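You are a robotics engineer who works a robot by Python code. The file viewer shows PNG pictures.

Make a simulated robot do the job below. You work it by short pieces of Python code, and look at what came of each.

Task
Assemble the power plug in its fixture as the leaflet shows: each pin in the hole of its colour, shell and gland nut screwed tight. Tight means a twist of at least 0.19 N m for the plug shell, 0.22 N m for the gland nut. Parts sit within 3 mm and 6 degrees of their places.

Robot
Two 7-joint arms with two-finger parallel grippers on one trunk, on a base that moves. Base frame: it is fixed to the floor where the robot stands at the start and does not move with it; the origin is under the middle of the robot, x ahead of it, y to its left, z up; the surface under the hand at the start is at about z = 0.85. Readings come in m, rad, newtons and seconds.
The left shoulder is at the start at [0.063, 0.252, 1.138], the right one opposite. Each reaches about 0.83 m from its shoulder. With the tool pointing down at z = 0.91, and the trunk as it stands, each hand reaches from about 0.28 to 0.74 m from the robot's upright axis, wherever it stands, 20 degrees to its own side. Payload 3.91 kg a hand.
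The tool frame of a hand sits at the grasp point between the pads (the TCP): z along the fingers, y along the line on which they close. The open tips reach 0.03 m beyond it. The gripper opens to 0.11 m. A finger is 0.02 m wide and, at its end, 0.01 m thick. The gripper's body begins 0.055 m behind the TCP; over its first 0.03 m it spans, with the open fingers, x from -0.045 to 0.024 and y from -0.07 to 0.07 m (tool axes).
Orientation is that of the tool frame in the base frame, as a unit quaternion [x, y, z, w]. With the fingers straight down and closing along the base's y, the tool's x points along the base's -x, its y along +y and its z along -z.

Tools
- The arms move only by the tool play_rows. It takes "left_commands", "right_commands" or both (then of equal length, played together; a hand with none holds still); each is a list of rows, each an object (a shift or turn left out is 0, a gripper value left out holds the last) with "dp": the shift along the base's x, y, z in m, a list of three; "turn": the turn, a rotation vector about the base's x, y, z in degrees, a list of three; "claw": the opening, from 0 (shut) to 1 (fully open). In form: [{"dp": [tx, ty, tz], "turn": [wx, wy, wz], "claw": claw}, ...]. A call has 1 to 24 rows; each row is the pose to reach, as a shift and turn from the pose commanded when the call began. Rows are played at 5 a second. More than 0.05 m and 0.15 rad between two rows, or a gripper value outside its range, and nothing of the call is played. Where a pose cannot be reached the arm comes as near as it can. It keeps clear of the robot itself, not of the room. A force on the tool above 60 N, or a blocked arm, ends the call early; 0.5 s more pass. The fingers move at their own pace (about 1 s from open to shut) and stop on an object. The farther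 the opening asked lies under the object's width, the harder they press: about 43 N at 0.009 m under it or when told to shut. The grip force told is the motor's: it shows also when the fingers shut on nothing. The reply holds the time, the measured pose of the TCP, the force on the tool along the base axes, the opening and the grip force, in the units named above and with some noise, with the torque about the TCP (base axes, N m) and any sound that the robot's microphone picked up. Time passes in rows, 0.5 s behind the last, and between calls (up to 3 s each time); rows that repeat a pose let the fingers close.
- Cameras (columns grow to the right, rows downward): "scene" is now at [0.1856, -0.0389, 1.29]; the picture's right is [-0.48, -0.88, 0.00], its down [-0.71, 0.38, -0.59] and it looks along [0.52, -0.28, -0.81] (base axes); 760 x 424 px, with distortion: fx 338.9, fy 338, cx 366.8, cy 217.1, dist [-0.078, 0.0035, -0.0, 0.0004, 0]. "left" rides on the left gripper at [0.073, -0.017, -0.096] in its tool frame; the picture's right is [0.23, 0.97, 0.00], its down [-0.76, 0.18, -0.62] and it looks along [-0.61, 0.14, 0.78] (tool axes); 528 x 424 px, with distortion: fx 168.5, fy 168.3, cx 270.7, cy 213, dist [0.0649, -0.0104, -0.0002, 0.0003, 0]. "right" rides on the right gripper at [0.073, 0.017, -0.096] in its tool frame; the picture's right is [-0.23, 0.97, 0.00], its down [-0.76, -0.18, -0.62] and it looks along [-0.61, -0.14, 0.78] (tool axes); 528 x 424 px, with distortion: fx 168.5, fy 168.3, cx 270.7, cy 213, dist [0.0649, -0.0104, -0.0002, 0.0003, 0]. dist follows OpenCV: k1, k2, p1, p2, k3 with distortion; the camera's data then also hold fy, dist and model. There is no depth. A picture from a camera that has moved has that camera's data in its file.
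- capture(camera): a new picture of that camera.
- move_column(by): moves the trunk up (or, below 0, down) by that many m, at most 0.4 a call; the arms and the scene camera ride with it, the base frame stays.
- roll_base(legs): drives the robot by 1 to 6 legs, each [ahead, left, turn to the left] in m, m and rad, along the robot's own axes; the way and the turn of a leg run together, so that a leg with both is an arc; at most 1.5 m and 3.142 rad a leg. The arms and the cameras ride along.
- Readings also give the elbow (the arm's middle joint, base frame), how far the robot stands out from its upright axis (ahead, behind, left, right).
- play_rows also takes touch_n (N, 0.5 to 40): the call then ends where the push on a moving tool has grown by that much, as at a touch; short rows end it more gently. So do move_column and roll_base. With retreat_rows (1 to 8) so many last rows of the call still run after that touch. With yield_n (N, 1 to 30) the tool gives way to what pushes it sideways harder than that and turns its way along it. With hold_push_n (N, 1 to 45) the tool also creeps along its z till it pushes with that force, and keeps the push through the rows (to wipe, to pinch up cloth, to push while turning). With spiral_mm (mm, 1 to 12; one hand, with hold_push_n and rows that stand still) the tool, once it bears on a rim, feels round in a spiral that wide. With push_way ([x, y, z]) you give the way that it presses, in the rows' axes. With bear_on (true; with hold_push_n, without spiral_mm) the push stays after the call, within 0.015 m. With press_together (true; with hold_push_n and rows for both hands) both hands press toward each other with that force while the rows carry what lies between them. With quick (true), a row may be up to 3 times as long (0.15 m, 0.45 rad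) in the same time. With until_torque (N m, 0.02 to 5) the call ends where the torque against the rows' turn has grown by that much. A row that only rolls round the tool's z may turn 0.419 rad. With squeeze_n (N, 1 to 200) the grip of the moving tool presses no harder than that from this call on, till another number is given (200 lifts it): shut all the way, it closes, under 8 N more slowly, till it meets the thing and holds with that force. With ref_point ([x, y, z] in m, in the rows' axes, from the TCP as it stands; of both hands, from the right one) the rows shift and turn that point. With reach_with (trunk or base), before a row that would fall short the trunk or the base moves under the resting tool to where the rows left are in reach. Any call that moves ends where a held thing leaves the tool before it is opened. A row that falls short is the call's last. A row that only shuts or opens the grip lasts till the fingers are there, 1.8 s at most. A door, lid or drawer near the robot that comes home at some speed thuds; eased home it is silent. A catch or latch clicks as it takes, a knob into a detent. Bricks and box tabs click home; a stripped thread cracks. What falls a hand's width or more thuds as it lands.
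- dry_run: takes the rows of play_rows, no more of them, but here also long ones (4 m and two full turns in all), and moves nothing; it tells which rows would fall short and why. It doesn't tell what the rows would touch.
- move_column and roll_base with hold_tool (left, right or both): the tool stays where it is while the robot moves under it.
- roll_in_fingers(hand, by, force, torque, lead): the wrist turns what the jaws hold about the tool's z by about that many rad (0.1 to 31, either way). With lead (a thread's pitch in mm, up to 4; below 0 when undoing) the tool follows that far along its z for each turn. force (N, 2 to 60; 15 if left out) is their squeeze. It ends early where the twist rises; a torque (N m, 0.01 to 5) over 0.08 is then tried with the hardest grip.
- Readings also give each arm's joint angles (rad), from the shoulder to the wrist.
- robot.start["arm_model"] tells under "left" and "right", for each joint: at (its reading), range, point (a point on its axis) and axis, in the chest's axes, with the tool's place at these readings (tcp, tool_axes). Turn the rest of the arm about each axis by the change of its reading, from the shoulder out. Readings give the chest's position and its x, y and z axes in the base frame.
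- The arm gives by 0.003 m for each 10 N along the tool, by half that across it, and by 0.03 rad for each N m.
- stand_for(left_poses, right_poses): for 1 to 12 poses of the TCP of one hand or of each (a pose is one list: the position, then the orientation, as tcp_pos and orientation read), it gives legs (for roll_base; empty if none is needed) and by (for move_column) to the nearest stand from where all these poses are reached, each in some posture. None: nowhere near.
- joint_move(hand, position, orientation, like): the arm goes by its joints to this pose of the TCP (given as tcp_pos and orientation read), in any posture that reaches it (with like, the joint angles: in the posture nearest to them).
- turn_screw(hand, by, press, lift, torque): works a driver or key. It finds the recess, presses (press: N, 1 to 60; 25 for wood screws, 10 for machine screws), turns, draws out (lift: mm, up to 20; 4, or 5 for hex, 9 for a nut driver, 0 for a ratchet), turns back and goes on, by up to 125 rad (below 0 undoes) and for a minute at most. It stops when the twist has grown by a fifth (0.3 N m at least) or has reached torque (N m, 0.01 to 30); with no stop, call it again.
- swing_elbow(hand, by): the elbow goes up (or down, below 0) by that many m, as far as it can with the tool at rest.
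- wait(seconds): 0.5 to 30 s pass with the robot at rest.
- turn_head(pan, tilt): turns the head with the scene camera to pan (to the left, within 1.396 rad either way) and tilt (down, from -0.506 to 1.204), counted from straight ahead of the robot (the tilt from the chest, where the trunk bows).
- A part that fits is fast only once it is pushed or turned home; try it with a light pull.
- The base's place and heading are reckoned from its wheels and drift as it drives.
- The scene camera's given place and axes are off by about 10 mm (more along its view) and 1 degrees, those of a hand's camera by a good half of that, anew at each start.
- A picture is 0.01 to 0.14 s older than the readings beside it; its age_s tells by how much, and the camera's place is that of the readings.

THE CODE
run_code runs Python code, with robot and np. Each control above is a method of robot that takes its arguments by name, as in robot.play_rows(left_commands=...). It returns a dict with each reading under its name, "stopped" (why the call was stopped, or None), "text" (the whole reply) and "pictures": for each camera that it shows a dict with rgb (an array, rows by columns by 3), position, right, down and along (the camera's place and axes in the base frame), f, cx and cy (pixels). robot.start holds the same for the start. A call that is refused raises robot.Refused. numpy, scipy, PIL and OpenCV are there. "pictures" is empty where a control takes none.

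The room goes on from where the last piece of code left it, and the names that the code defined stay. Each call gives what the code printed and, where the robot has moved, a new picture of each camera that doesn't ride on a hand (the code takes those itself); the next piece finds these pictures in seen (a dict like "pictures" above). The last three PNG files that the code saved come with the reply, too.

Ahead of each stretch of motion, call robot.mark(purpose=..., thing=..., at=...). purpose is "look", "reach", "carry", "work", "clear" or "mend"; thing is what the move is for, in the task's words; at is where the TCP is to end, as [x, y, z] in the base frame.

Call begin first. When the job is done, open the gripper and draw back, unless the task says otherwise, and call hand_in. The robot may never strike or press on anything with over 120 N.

Request:
begin()

```text
The code runs in /workdir/runs/start0.
clock: 0.0
left_tcp_pos: [0.4316, 0.0159, 1.2082]
left_orientation: [-0.001, 1.0, 0.0, 0.001]
left_ft_force: [-0.1, 0.8, -0.5]
left_wrist_torque: [0.01, -0.02, -0.01]
left_gripper_width: 0.1104
left_finger_force: 0.1
left_joint angles: [2.386, 0.188, -1.211, 1.503, 1.916, -1.995, 1.456]
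left_elbow: [0.3708, 0.2844, 1.2616]
right_tcp_pos: [0.3118, -0.2998, 1.1085]
right_orientation: [0.001, 1.0, 0.0, 0.0]
right_ft_force: [-0.1, 0.3, -0.6]
right_wrist_torque: [0.02, 0.01, 0.0]
right_gripper_width: 0.11
right_finger_force: 0.1
right_joint angles: [0.438, 2.196, 0.414, 2.363, 2.264, -1.365, 0.862]
right_elbow: [0.0968, -0.5151, 1.3445]
trunk travel left (down, up): [-0.402, 0.113]
robot x, y, heading: [0.0029, -0.0045, 0.001]
stands out: [0.481, 0.29, 0.357, 0.594]
chest position: [0.0453, 0.0005, 1.1459]
chest axes: [[0.8938, 0.0, -0.4485], [0.0, 1.0, 0.0], [0.4485, 0.0, 0.8938]]
head pan, tilt: [-0.496, 0.942]
at 0 s; pictures: scene
```

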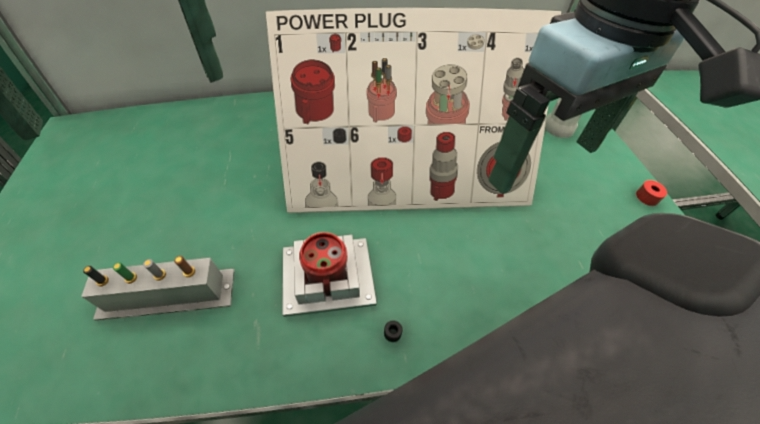

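```python
from PIL import Image
import cv2, json
print(robot.start.keys())
print(robot.start['text'])
def save(p,name,scale=2,crop=None):
    im=Image.fromarray(p['rgb'])
    if crop: im=im.crop(crop)
    im=im.resize((int(im.width*scale),int(im.height*scale)),Image.LANCZOS)
    im.save(name)
P={}
for c in ['scene','left','right']:
    r=robot.capture(camera=c)
    p=r['pictures'][c]; P[c]=p
    print(c,{k:v for k,v in p.items() if k!='rgb'})
    save(p,c+'.png',2)
print(robot.start['arm_model'])
```

```text
dict_keys(['stopped', 'text', 'clock', 'left_tcp_pos', 'left_orientation', 'left_ft_force', 'left_wrist_torque', 'left_gripper_width', 'left_finger_force', 'left_joint angles', 'left_elbow', 'right_tcp_pos', 'right_orientation', 'right_ft_force', 'right_wrist_torque', 'right_gripper_width', 'right_finger_force', 'right_joint angles', 'right_elbow', 'trunk travel left (down, up)', 'robot x, y, heading', 'stands out', 'chest position', 'chest axes', 'head pan, tilt', 'pictures', 'arm_model'])
clock: 0.0
left_tcp_pos: [0.4316, 0.0159, 1.2082]
left_orientation: [-0.001, 1.0, 0.0, 0.001]
left_ft_force: [-0.1, 0.8, -0.5]
left_wrist_torque: [0.01, -0.02, -0.01]
left_gripper_width: 0.1104
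left_finger_force: 0.1
left_joint angles: [2.386, 0.188, -1.211, 1.503, 1.916, -1.995, 1.456]
left_elbow: [0.3708, 0.2844, 1.2616]
right_tcp_pos: [0.3118, -0.2998, 1.1085]
right_orientation: [0.001, 1.0, 0.0, 0.0]
right_ft_force: [-0.1, 0.3, -0.6]
right_wrist_torque: [0.02, 0.01, 0.0]
right_gripper_width: 0.11
right_finger_force: 0.1
right_joint angles: [0.438, 2.196, 0.414, 2.363, 2.264, -1.365, 0.862]
right_elbow: [0.0968, -0.5151, 1.3445]
trunk travel left (down, up): [-0.402, 0.113]
robot x, y, heading: [0.0029, -0.0045, 0.001]
stands out: [0.481, 0.29, 0.357, 0.594]
chest position: [0.0453, 0.0005, 1.1459]
chest axes: [[0.8938, 0.0, -0.4485], [0.0, 1.0, 0.0], [0.4485, 0.0, 0.8938]]
head pan, tilt: [-0.496, 0.942]
scene {'position': array([ 0.1856, -0.0389,  1.29  ]), 'right': array([-0.4751, -0.88  ,  0.    ]), 'down': array([-0.7117,  0.3842, -0.5881]), 'along': array([ 0.5175, -0.2794, -0.8088]), 'f': 338.9, 'cx': 366.8, 'cy': 217.1, 'fy': 338.0, 'dist': array([-0.078 ,  0.0035, -0.    ,  0.0004,  0.    ]), 'model': 'radial', 'age_s': 0.043}
left {'position': array([ 3.5980e-01, -7.0000e-04,  1.3029e+00]), 'right': array([-2.276e-01,  9.737e-01, -7.000e-04]), 'down': array([0.7604, 0.1782, 0.6245]), 'along': array([ 0.6083,  0.1417, -0.781 ]), 'f': 168.5, 'cx': 270.7, 'cy': 213.0, 'fy': 168.3, 'dist': array([ 0.0649, -0.0104, -0.0002,  0.0003,  0.    ]), 'model': 'radial', 'age_s': 0.032}
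right {'position': array([ 0.2402, -0.2817,  1.2028]), 'right': array([ 2.278e-01,  9.737e-01, -5.000e-04]), 'down': array([ 0.7596, -0.1774,  0.6257]), 'along': array([ 0.6092, -0.1429, -0.78  ]), 'f': 168.5, 'cx': 270.7, 'cy': 213.0, 'fy': 168.3, 'dist': array([ 0.0649, -0.0104, -0.0002,  0.0003,  0.    ]), 'model': 'radial', 'age_s': 0.03}
{'left': {'at': [2.38587, 0.1878, -1.21126, 1.5036, 1.9169, -1.99509, 1.4563], 'range': [[-1.15192, 2.96706], [-0.40143, 2.56563], [-2.56563, 2.56563], [0.03491, 2.51327], [-2.86234, 2.86234], [-2.00713, 2.00713], [-3.00197, 3.00197]], 'point': [[0.02, 0.182, 0.0], [0.02, 0.252, 0.0], [0.0873, 0.2706, 0.0714], [0.2401, 0.2865, 0.249], [0.2517, 0.205, 0.3105], [0.2327, 0.016, 0.3974], [0.2574, 0.016, 0.3482]], 'axis': [[0.0, -1.0, 0.0], [-0.7278, 0.0, 0.6858], [-0.6737, -0.1867, -0.715], [0.7263, -0.3457, -0.5941], [0.0907, 0.905, -0.4157], [-0.8874, -0.116, -0.4462], [-0.4493, 0.0005, 0.8934]], 'slides': [False, False, False, False, False, False, False], 'tcp': [0.3181, 0.0159, 0.2276], 'tool_axes': [[-0.8934, -0.0018, -0.4493], [-0.0013, 1.0, -0.0013], [0.4493, -0.0005, -0.8934]]}, 'right': {'at': [0.43895, 2.1958, 0.41364, 2.36248, 2.26299, -1.36467, 0.86237], 'range': [[-1.15192, 2.96706], [-0.40143, 2.56563], [-2.56563, 2.56563], [0.03491, 2.51327], [-2.86234, 2.86234], [-2.00713, 2.00713], [-3.00197, 3.00197]], 'point': [[0.02, -0.182, 0.0], [0.02, -0.252, 0.0], [-0.0048, -0.333, 0.0529], [-0.042, -0.5148, 0.1968], [0.0325, -0.4539, 0.2328], [0.1708, -0.2989, 0.2545], [0.1955, -0.2989, 0.2054]], 'axis': [[0.0, -1.0, 0.0], [-0.9052, 0.0, -0.425], [-0.2487, -0.8109, 0.5297], [-0.6794, 0.5358, 0.5013], [0.662, 0.7423, 0.1039], [0.6773, -0.6518, 0.3413], [0.4497, -0.0004, -0.8932]], 'slides': [False, False, False, False, False, False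, False], 'tcp': [0.2563, -0.2989, 0.0848], 'tool_axes': [[-0.8932, 0.0014, -0.4497], [0.0014, 1.0, 0.0003], [0.4497, -0.0004, -0.8932]]}}
at 0 s; pictures: scene.png, left.png, right.png
```

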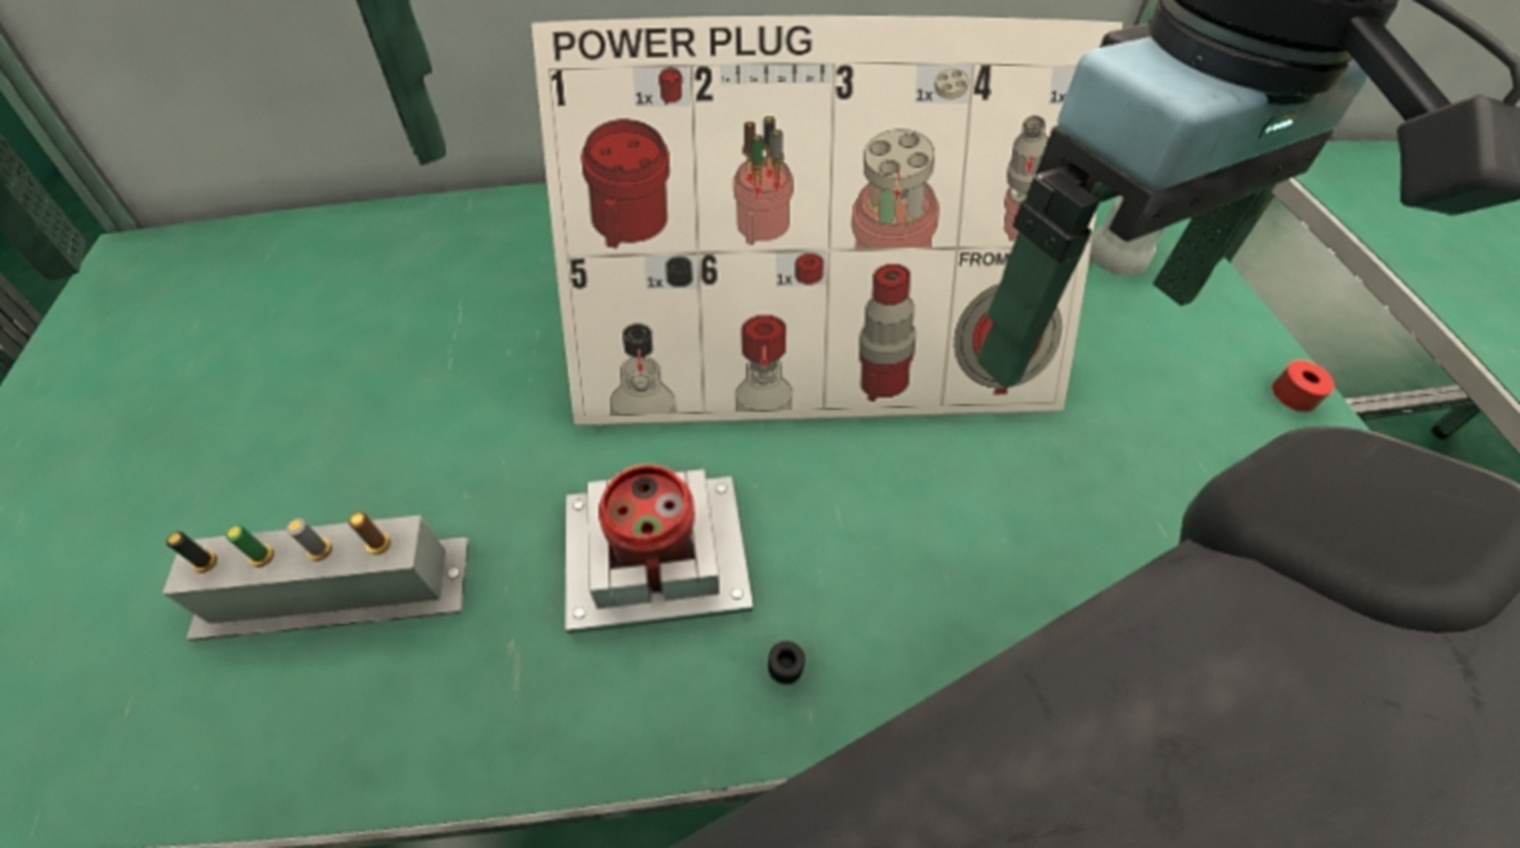

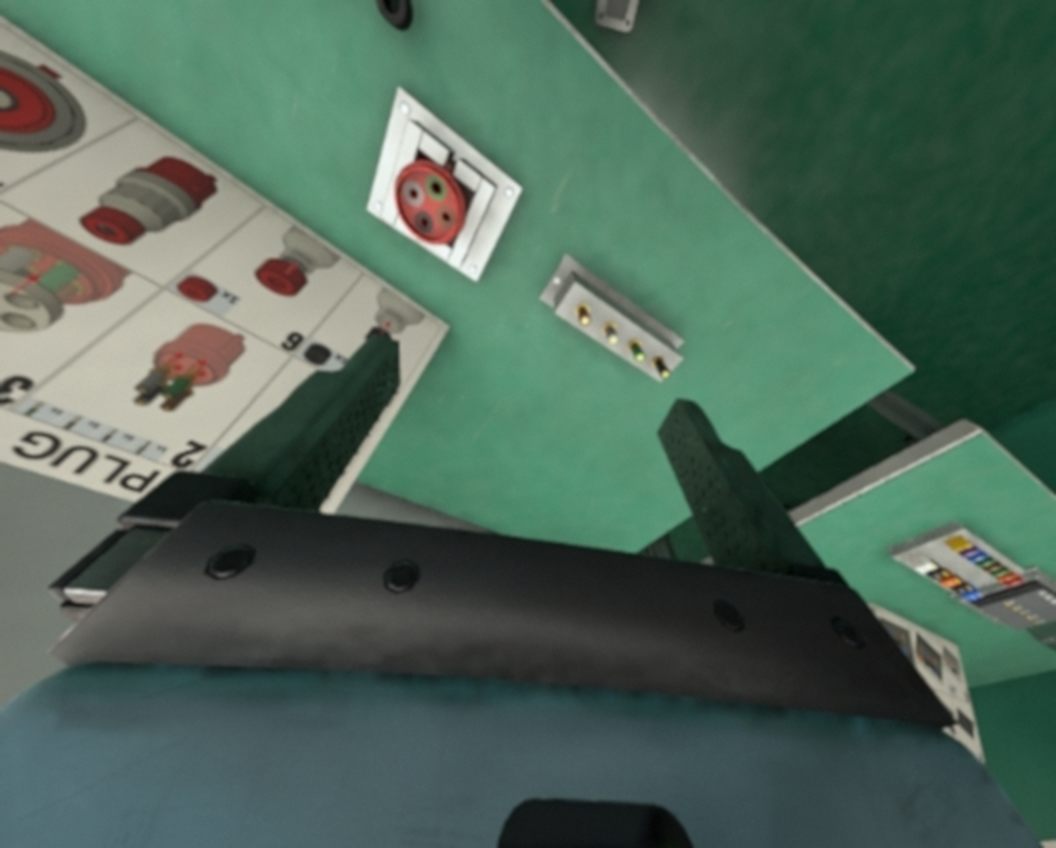

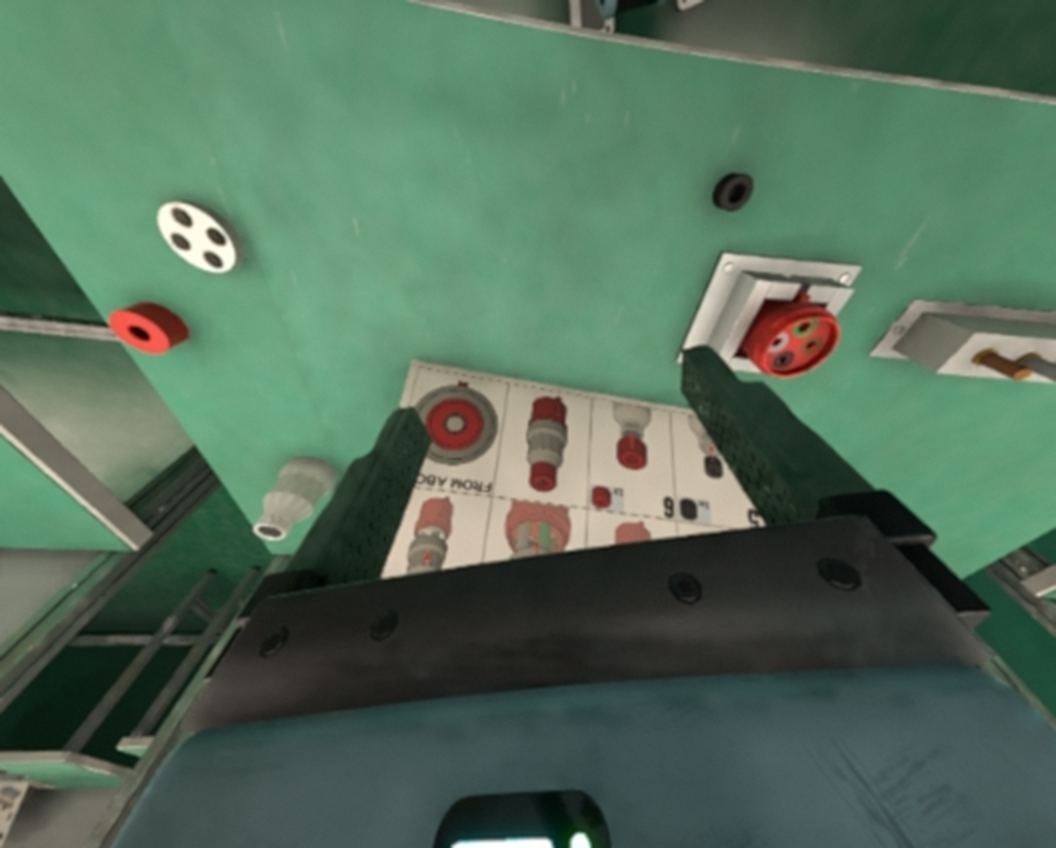

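```python
def avg(c,n=8):
    ims=[];
    for i in range(n):
        p=robot.capture(camera=c)['pictures'][c]; ims.append(p['rgb'].astype(float))
    p=dict(p); p['rgb']=np.clip(np.mean(ims,0),0,255).astype(np.uint8); return p
P={c:avg(c) for c in ['scene','left','right']}
P0=P
save(P['scene'],'a.png',5,(260,0,570,220))
save(P['scene'],'b.png',5,(70,215,420,350))
im=Image.fromarray(P['left']['rgb']).crop((0,0,240,270)).rotate(180).resize((960,1080),Image.LANCZOS); im.save('c.png')
print(robot.capture(camera='scene')['text'])
```

```text
taken
at 0 s; pictures: a.png, b.png, c.png
```

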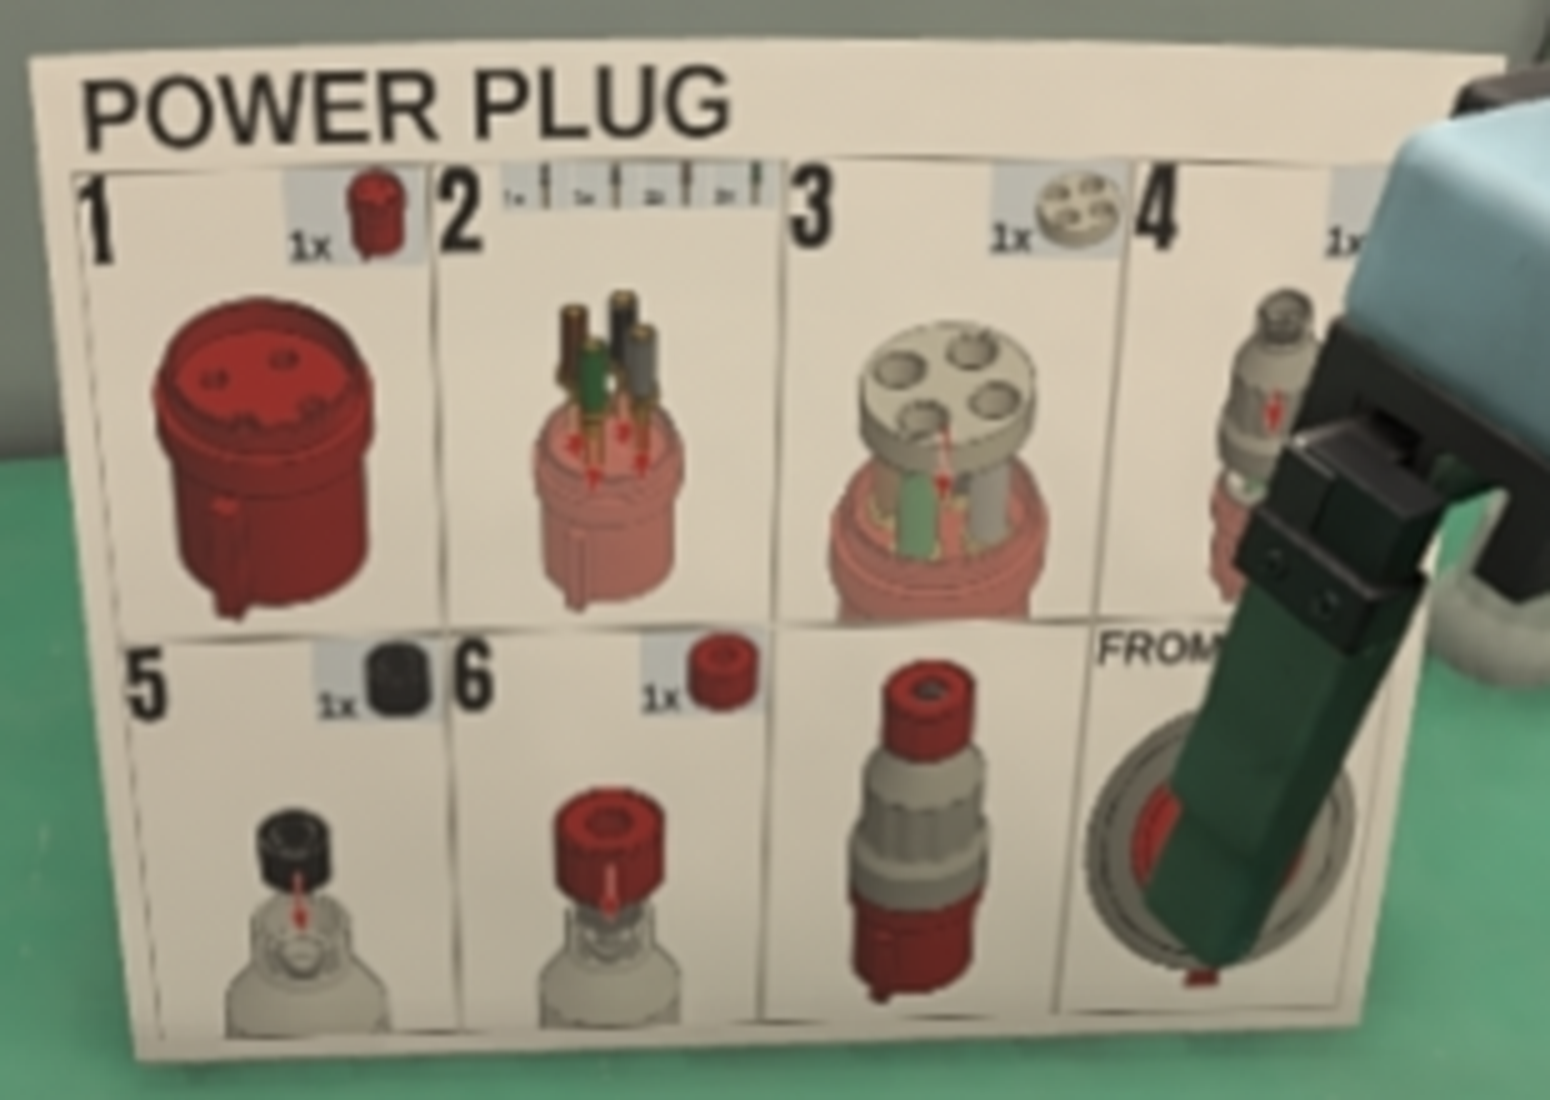

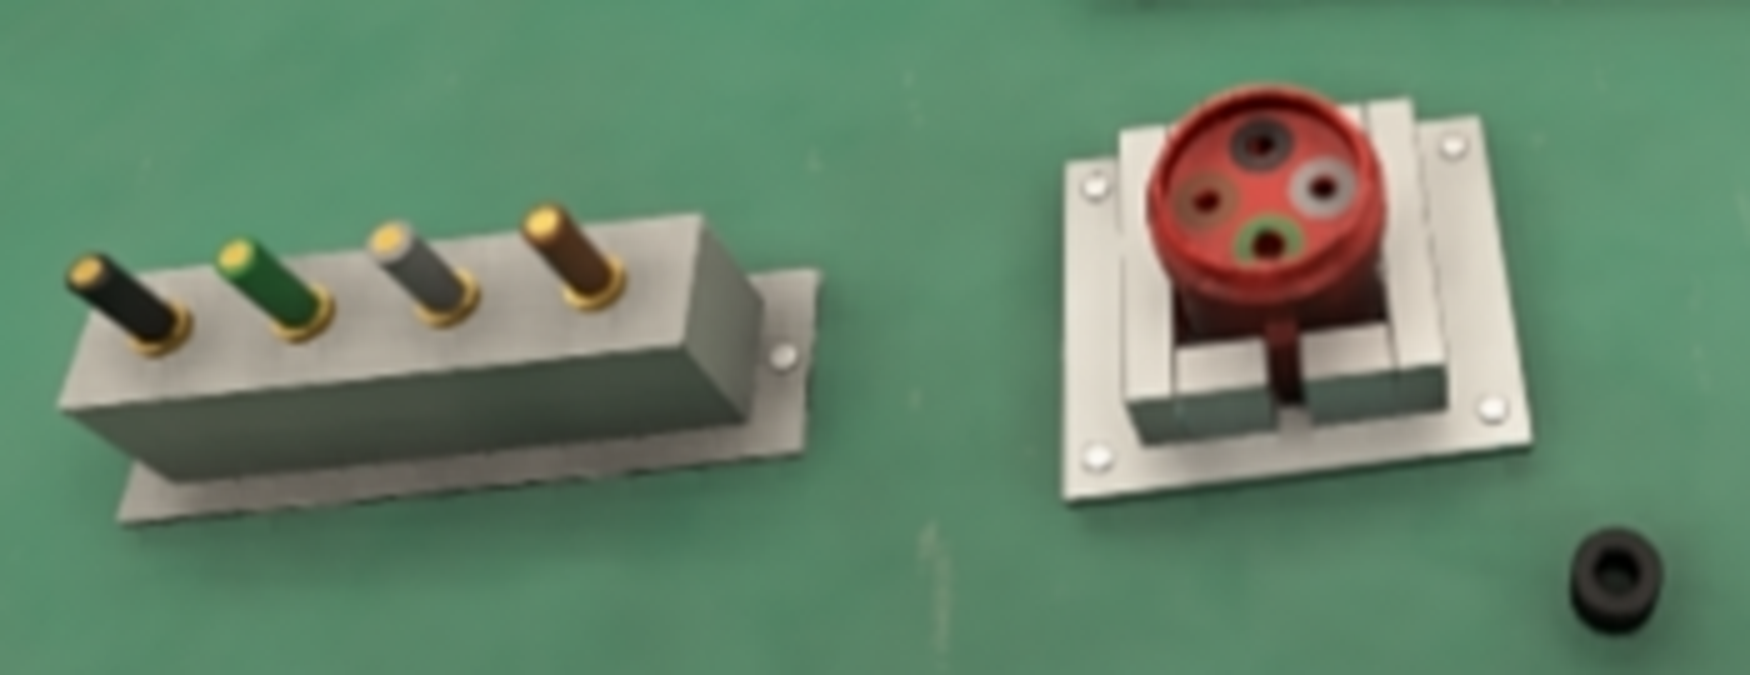

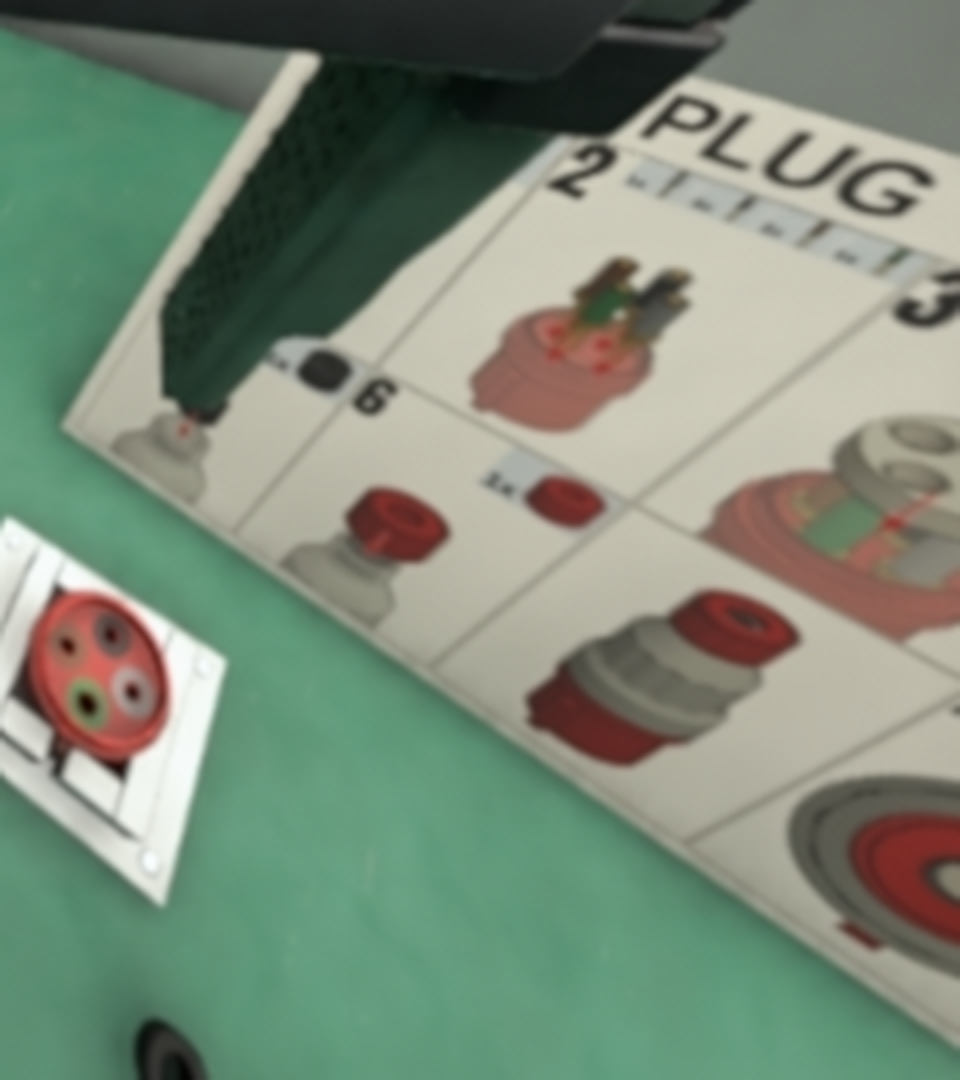

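```python
from PIL import ImageDraw
def K(p): return np.array([[p['f'],0,p['cx']],[0,p['fy'],p['cy']],[0,0,1.]])
def Rm(p): 
    M=np.array([p['right'],p['down'],p['along']]).T
    U,S,Vt=np.linalg.svd(M); return U@Vt
def ray(p,uv):
    x=cv2.undistortPointsIter(np.array([[uv]],float),K(p),np.array(p['dist'],float),None,None,(3,100,1e-9))[0,0]
    d=Rm(p)@np.array([x[0],x[1],1]); return np.array(p['position']),d/np.linalg.norm(d)
def proj(p,X):
    X=np.atleast_2d(np.array(X,float)); Xc=(X-p['position'])@Rm(p)
    return cv2.projectPoints(Xc,np.zeros(3),np.zeros(3),K(p),np.array(p['dist'],float))[0][:,0]
def onz(p,uv,z):
    o,d=ray(p,uv); return o+d*(z-o[2])/d[2]
def tri(obs):
    A=np.zeros((3,3));b=np.zeros(3)
    for p,uv in obs:
        o,d=ray(p,uv); M=np.eye(3)-np.outer(d,d); A+=M;b+=M@o
    X=np.linalg.solve(A,b)
    return X,[np.round(proj(p,X)[0]-uv,1) for p,uv in obs]
def zoom(p,crop,s,name=None,step=10,pts=None):
    x0,y0,x1,y1=crop
    im=Image.fromarray(p['rgb']).crop(crop).resize(((x1-x0)*s,(y1-y0)*s),Image.BICUBIC)
    d=ImageDraw.Draw(im)
    for x in range((x0//step+1)*step,x1,step):
        X=(x-x0+.5)*s; d.line([(X,0),(X,8)],fill='yellow'); d.text((X-8,9),str(x),fill='yellow')
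    for y in range((y0//step+1)*step,y1,step):
        Y=(y-y0+.5)*s; d.line([(0,Y),(8,Y)],fill='yellow'); d.text((10,Y-5),str(y),fill='yellow')
    if pts is not None:
        for u,v in pts:
            X=(u-x0+.5)*s;Y=(v-y0+.5)*s; d.ellipse([X-1,Y-1,X+1,Y+1],fill='cyan')
    if name: im.save(name)
    return im
zoom(P['left'],(170,30,350,200),7,'a.png')
zoom(P['right'],(335,75,528,205),7,'b.png')
zoom(P['right'],(40,85,190,280),6,'c.png')
```

```text
at 0 s; pictures: a.png, b.png, c.png
```

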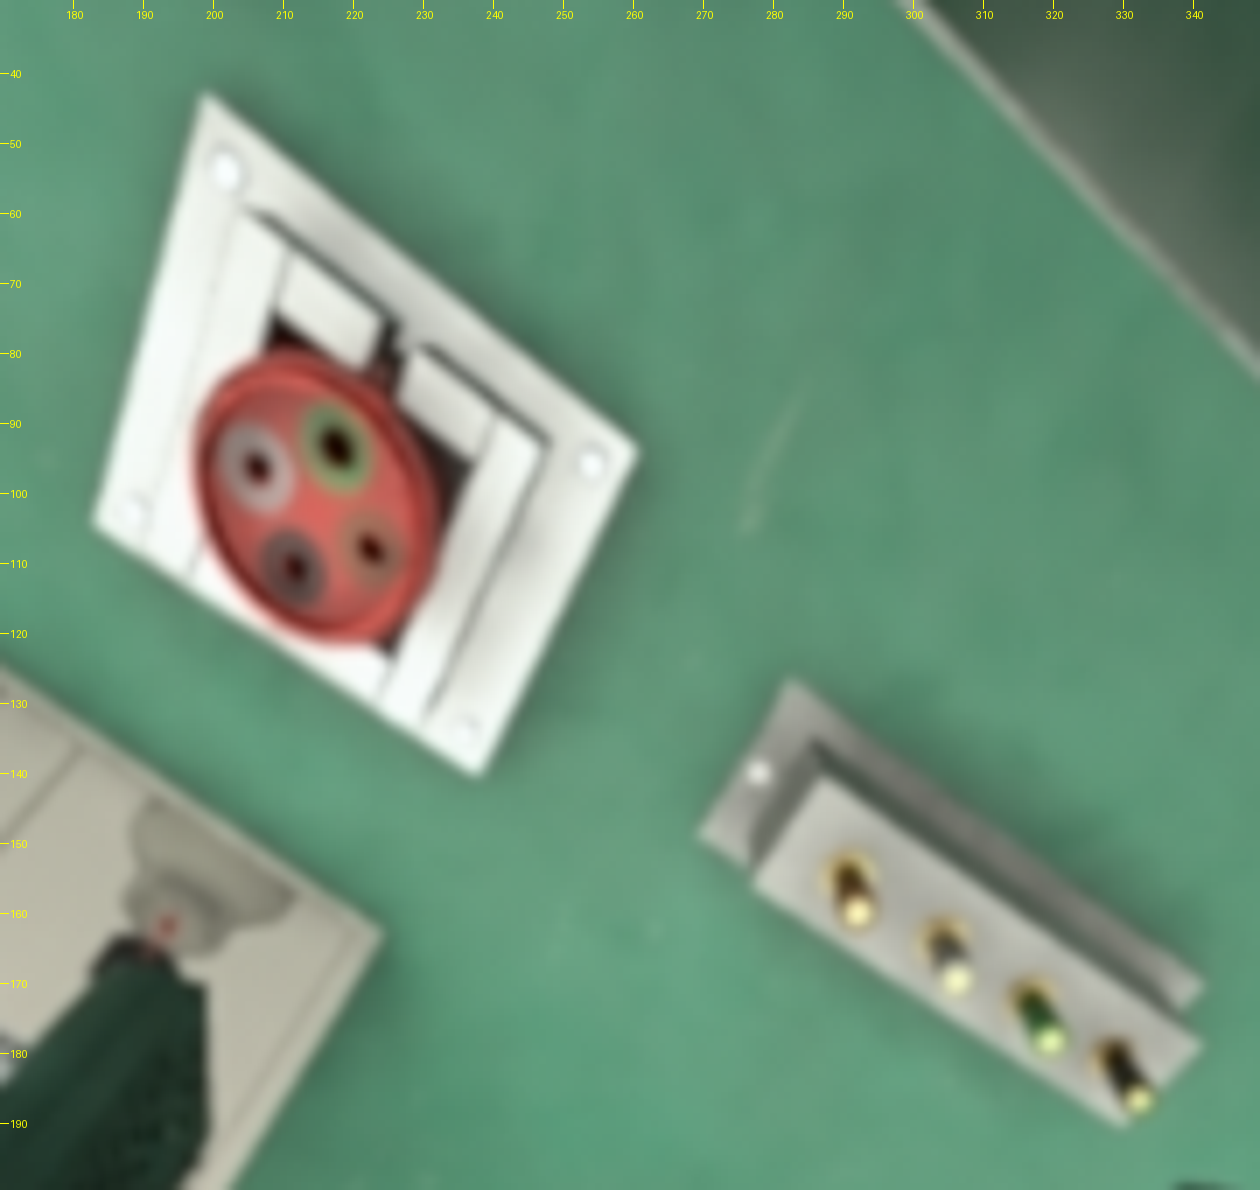

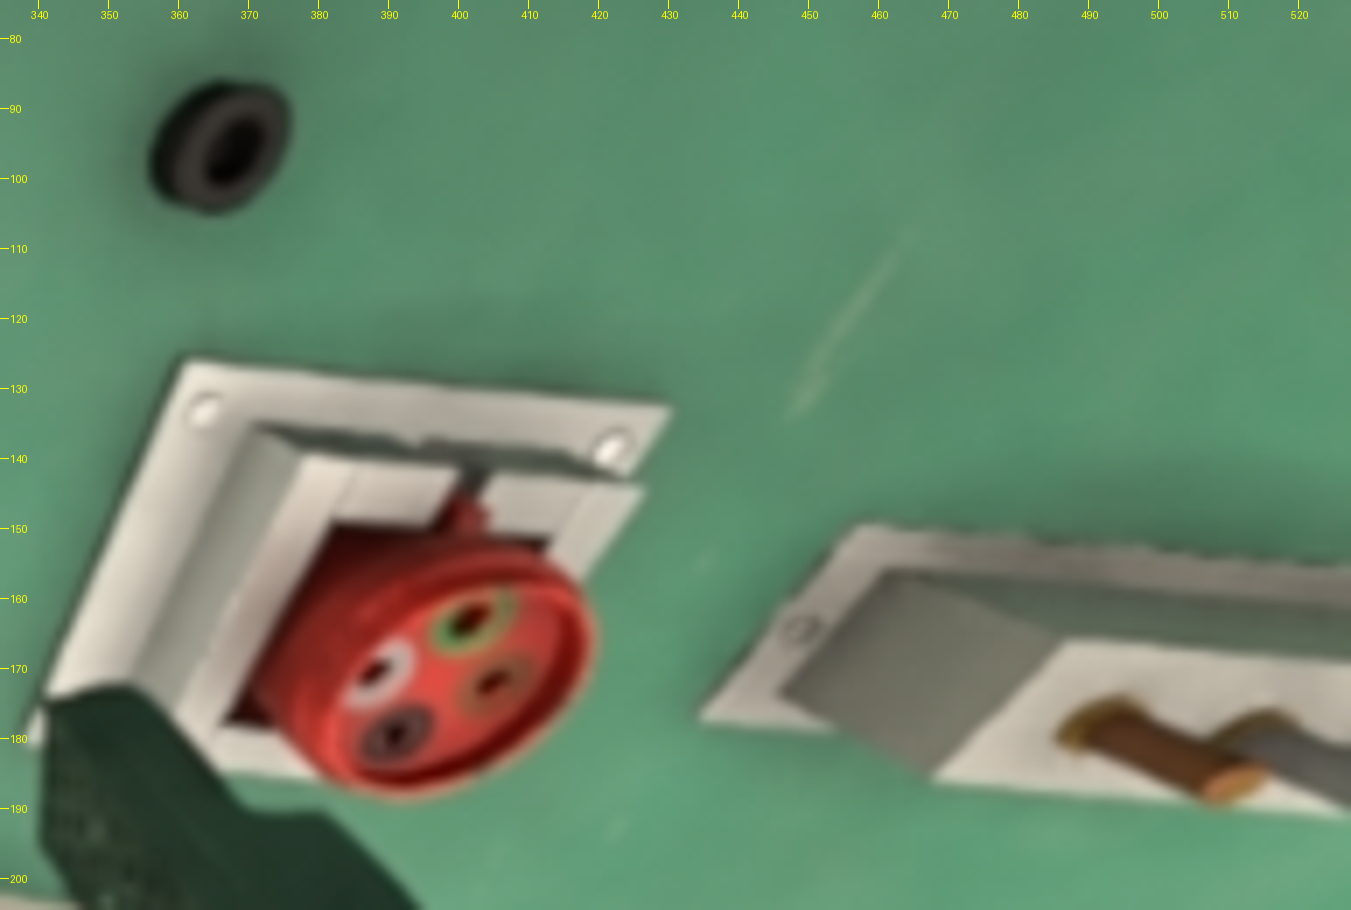

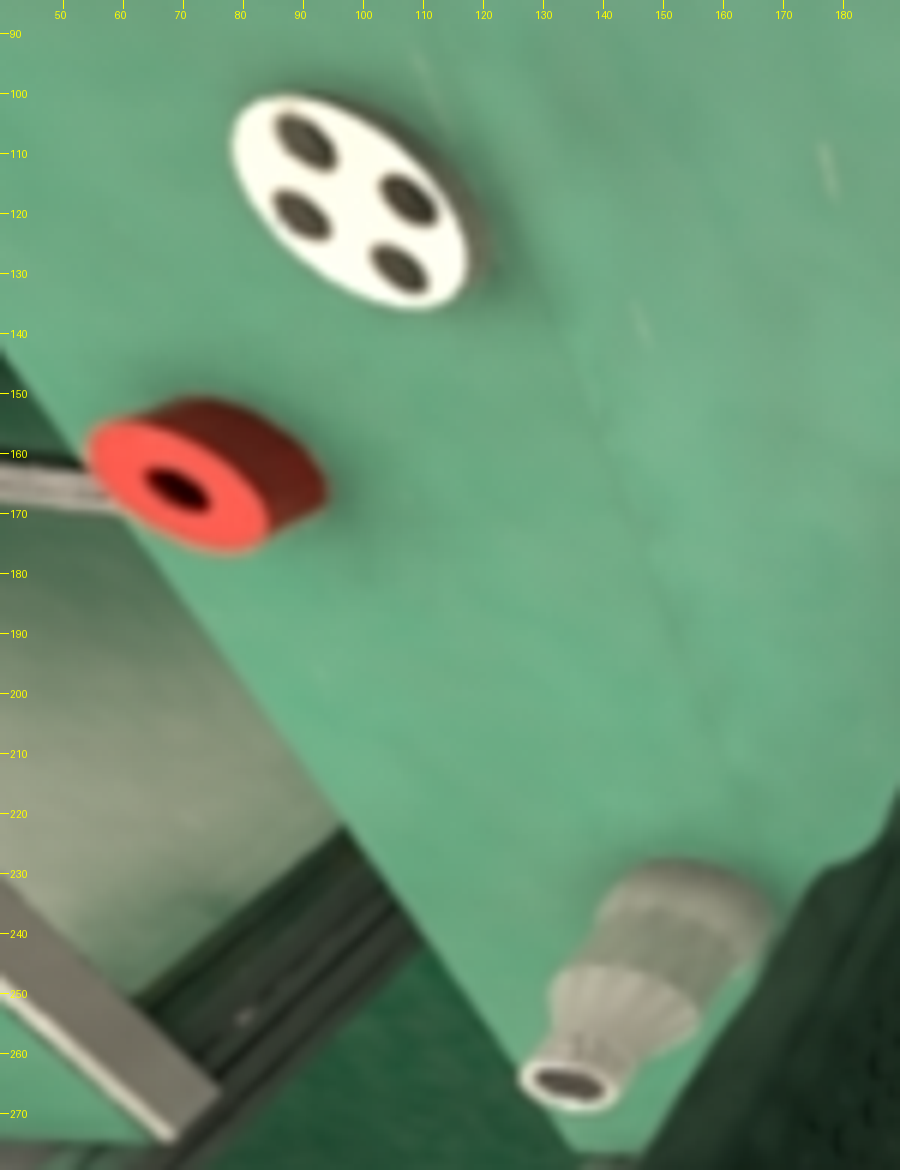

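```python
def px(c,s): return lambda X,Y: np.array([c[0]+X/s-.5,c[1]+Y/s-.5])
S=px((70,215),5);L=px((170,30),7);R_=px((335,75),7);R2=px((40,85),6);S2=px((0,0),2)
s,l,r=P0['scene'],P0['left'],P0['right']
F0={'h_black':[(s,S(1262,146)),(l,L(295,568)),(r,R_(394,735))],
'h_brown':[(s,S(1206,201)),(l,L(372,549)),(r,R_(492,681))],
'h_grey':[(s,S(1324,188)),(l,L(257,467)),(r,R_(373,671))],
'h_green':[(s,S(1267,246)),(l,L(337,445)),(r,R_(468,622))],
'p_black':[(s,S(88,272)),(l,L(1139,1100))],
'p_green':[(s,S(235,258)),(l,L(1050,1042))],
'p_grey':[(s,S(388,241)),(l,L(956,980))],
'p_brown':[(s,S(543,222)),(l,L(857,912)),(r,R_(1234,784))],
's_nr':[(s,S(1492,408)),(l,L(226,171)),(r,R_(204,411))],
's_nl':[(s,S(1097,456)),(l,L(592,463)),(r,R_(612,448))],
's_fr':[(s,S(1452,146)),(l,L(132,511))],
's_fl':[(s,S(1096,186)),(l,L(468,728))],
's_rack':[(s,S(784,356)),(l,L(758,772)),(r,R_(800,630))],
'seal':[(s,S(1616,572)),(r,R_(235,151))],
'nut':[(s,S2(1311,377)),(r,R2(177,490))],
'leafBL':[(s,S2(574,424)),(l,L(385,932))],
'leafBR':[(s,S2(1064,409)),(r,S2(412,361))],
'leafTL':[(s,S2(531,22)),(l,S2(322,520))],
}
for k,v in F0.items():
    X,e=tri(v); print(k,X.round(4),e)
print('disc',onz(r,R2(350,203),.862))
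print('shell base',onz(r,R2(685,915),.85), [onz(r,R2(570,1084),z).round(3) for z in (.92,.93,.94,.95)], onz(s,S2(1122,255),.85))
print('table edge',onz(s,S2(200,840),.85),onz(s,S2(780,782),.85),onz(r,S2(420,2),.85),onz(r,S2(1050,100),.85),onz(r,S2(0,178),.85),onz(r,S2(272,552),.85),onz(l,S2(912,368),.85))
```

```text
h_black [ 0.4361 -0.1001  0.9051] [array([-3.2, -8.6]), array([ 1.5, -2.7]), array([-1.9, -3.6])]
h_brown [ 0.4265 -0.0796  0.905 ] [array([-3.3, -7.9]), array([ 1.4, -2.7]), array([-2. , -3.3])]
h_grey [ 0.4151 -0.1093  0.9061] [array([-3. , -8.4]), array([ 1.7, -2.8]), array([-1.8, -3.5])]
h_green [ 0.4062 -0.0891  0.9057] [array([-2.8, -8.4]), array([ 1.5, -2.2]), array([-1.5, -4.2])]
p_black [0.555  0.217  0.8829] [array([-3.7,  1. ]), array([-1.7, -0.4])]
p_green [0.54   0.1748 0.881 ] [array([-2.3,  0.8]), array([-1.1, -0.2])]
p_grey [0.5238 0.1312 0.8814] [array([-1.4,  0.6]), array([-0.7, -0.1])]
p_brown [0.4855 0.0779 0.9272] [array([-5.5, -6.4]), array([ 0.3, -2.5]), array([-3.5, -2.6])]
s_nr [ 0.3605 -0.1315  0.8467] [array([-2.2, -7.6]), array([ 2.2, -2.3]), array([-1.3, -3.4])]
s_nl [ 0.3986 -0.0264  0.847 ] [array([-3.1, -6.7]), array([ 1.2, -2.3]), array([-1.7, -2.9])]
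s_fr [ 0.4574 -0.1773  0.802 ] [array([ 2.6, -2.8]), array([ 2.9, -0.2])]
s_fl [ 0.5007 -0.0622  0.7975] [array([ 1.4, -1.2]), array([ 1.1, -0.1])]
s_rack [0.4739 0.0464 0.8404] [array([-3.9, -6.1]), array([ 0.8, -2.3]), array([-2.3, -2.1])]
seal [ 0.299  -0.1335  0.8548] [array([-3.3, -5.3]), array([-0.1, -5.7])]
nut [ 0.3248 -0.9921  0.6413] [array([-2.9, -1.8]), array([-3.1, -2.2])]
leafBL [ 0.601  -0.0922  0.7759] [array([ 1.7, -1.6]), array([ 1.4, -0.2])]
leafBR [ 0.3866 -0.4843  0.8168] [array([-3.2, -6.4]), array([-1.4, -5.4])]
leafTL [ 0.6896 -0.1498  1.093 ] [array([-0.6,  0.9]), array([-0.9,  0.4])]
disc [ 0.23636403 -0.58525047  0.862     ]
shell base [ 0.52570466 -0.7020434   0.85      ] [array([ 0.554, -0.736,  0.92 ]), array([ 0.543, -0.72 ,  0.93 ]), array([ 0.532, -0.704,  0.94 ]), array([ 0.521, -0.688,  0.95 ])] [ 0.48019049 -0.65424948  0.85      ]
table edge [0.35547103 0.23144567 0.85      ] [ 0.22967634 -0.09329009  0.85      ] [ 0.15622714 -0.34318933  0.85      ] [0.30650514 0.07457312 0.85      ] [ 0.1707412  -0.70824823  0.85      ] [ 0.68707456 -0.88863758  0.85      ] [0.48623197 0.5725034  0.85      ]
at 0 s; pictures: none, as the robot has not moved
```

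```python
from scipy.spatial.transform import Rotation as Rot
from scipy.optimize import least_squares
st=robot.start
def toolT(rd,h): return np.array(rd[h+'_tcp_pos']),Rot.from_quat(rd[h+'_orientation']).as_matrix()
def fingerpts(rd,h):
    t,R=toolT(rd,h); w=rd[h+'_gripper_width']/2
    pts=[]
    for sg in(-1,1):
        for z in np.arange(-0.03,0.0301,0.005):
            for x in (-.01,.01):
                pts.append([x,sg*w,z])
        for x in np.arange(-.01,.0101,.0025): pts.append([x,sg*w,.03]); pts.append([x,sg*(w+.01),.03])
    return t+np.array(pts)@R.T
zoom(l,(90,150,430,300),5,'a.png',pts=proj(l,fingerpts(st,'left')))
zoom(r,(120,160,460,310),5,'b.png',pts=proj(r,fingerpts(st,'right')))
a=zoom(s,(470,50,660,210),6,pts=proj(s,fingerpts(st,'right')))
b=zoom(s,(160,0,250,160),6,pts=proj(s,fingerpts(st,'left')))
c=zoom(s,(0,0,60,160),6,pts=proj(s,fingerpts(st,'left')))
def cat(ims,name):
    W=sum(i.width for i in ims);H=max(i.height for i in ims); o=Image.new('RGB',(W,H));x=0
    for i in ims: o.paste(i,(x,0)); x+=i.width
    o.save(name)
cat([c,b,a],'c.png')
print(robot.capture(camera='left').keys())
print(st['left_tcp_pos'],st['left_orientation'],l['position'].tolist(),l['right'].tolist())
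print([m for m in dir(robot) if not m.startswith('_')])
```

```text
dict_keys(['stopped', 'text', 'taken', 'pictures'])
[0.4316, 0.0159, 1.2082] [-0.001, 1.0, 0.0, 0.001] [0.3598, -0.0007, 1.3029] [-0.2276, 0.9737, -0.0007]
['Refused', 'start']
at 0 s; pictures: a.png, b.png
```

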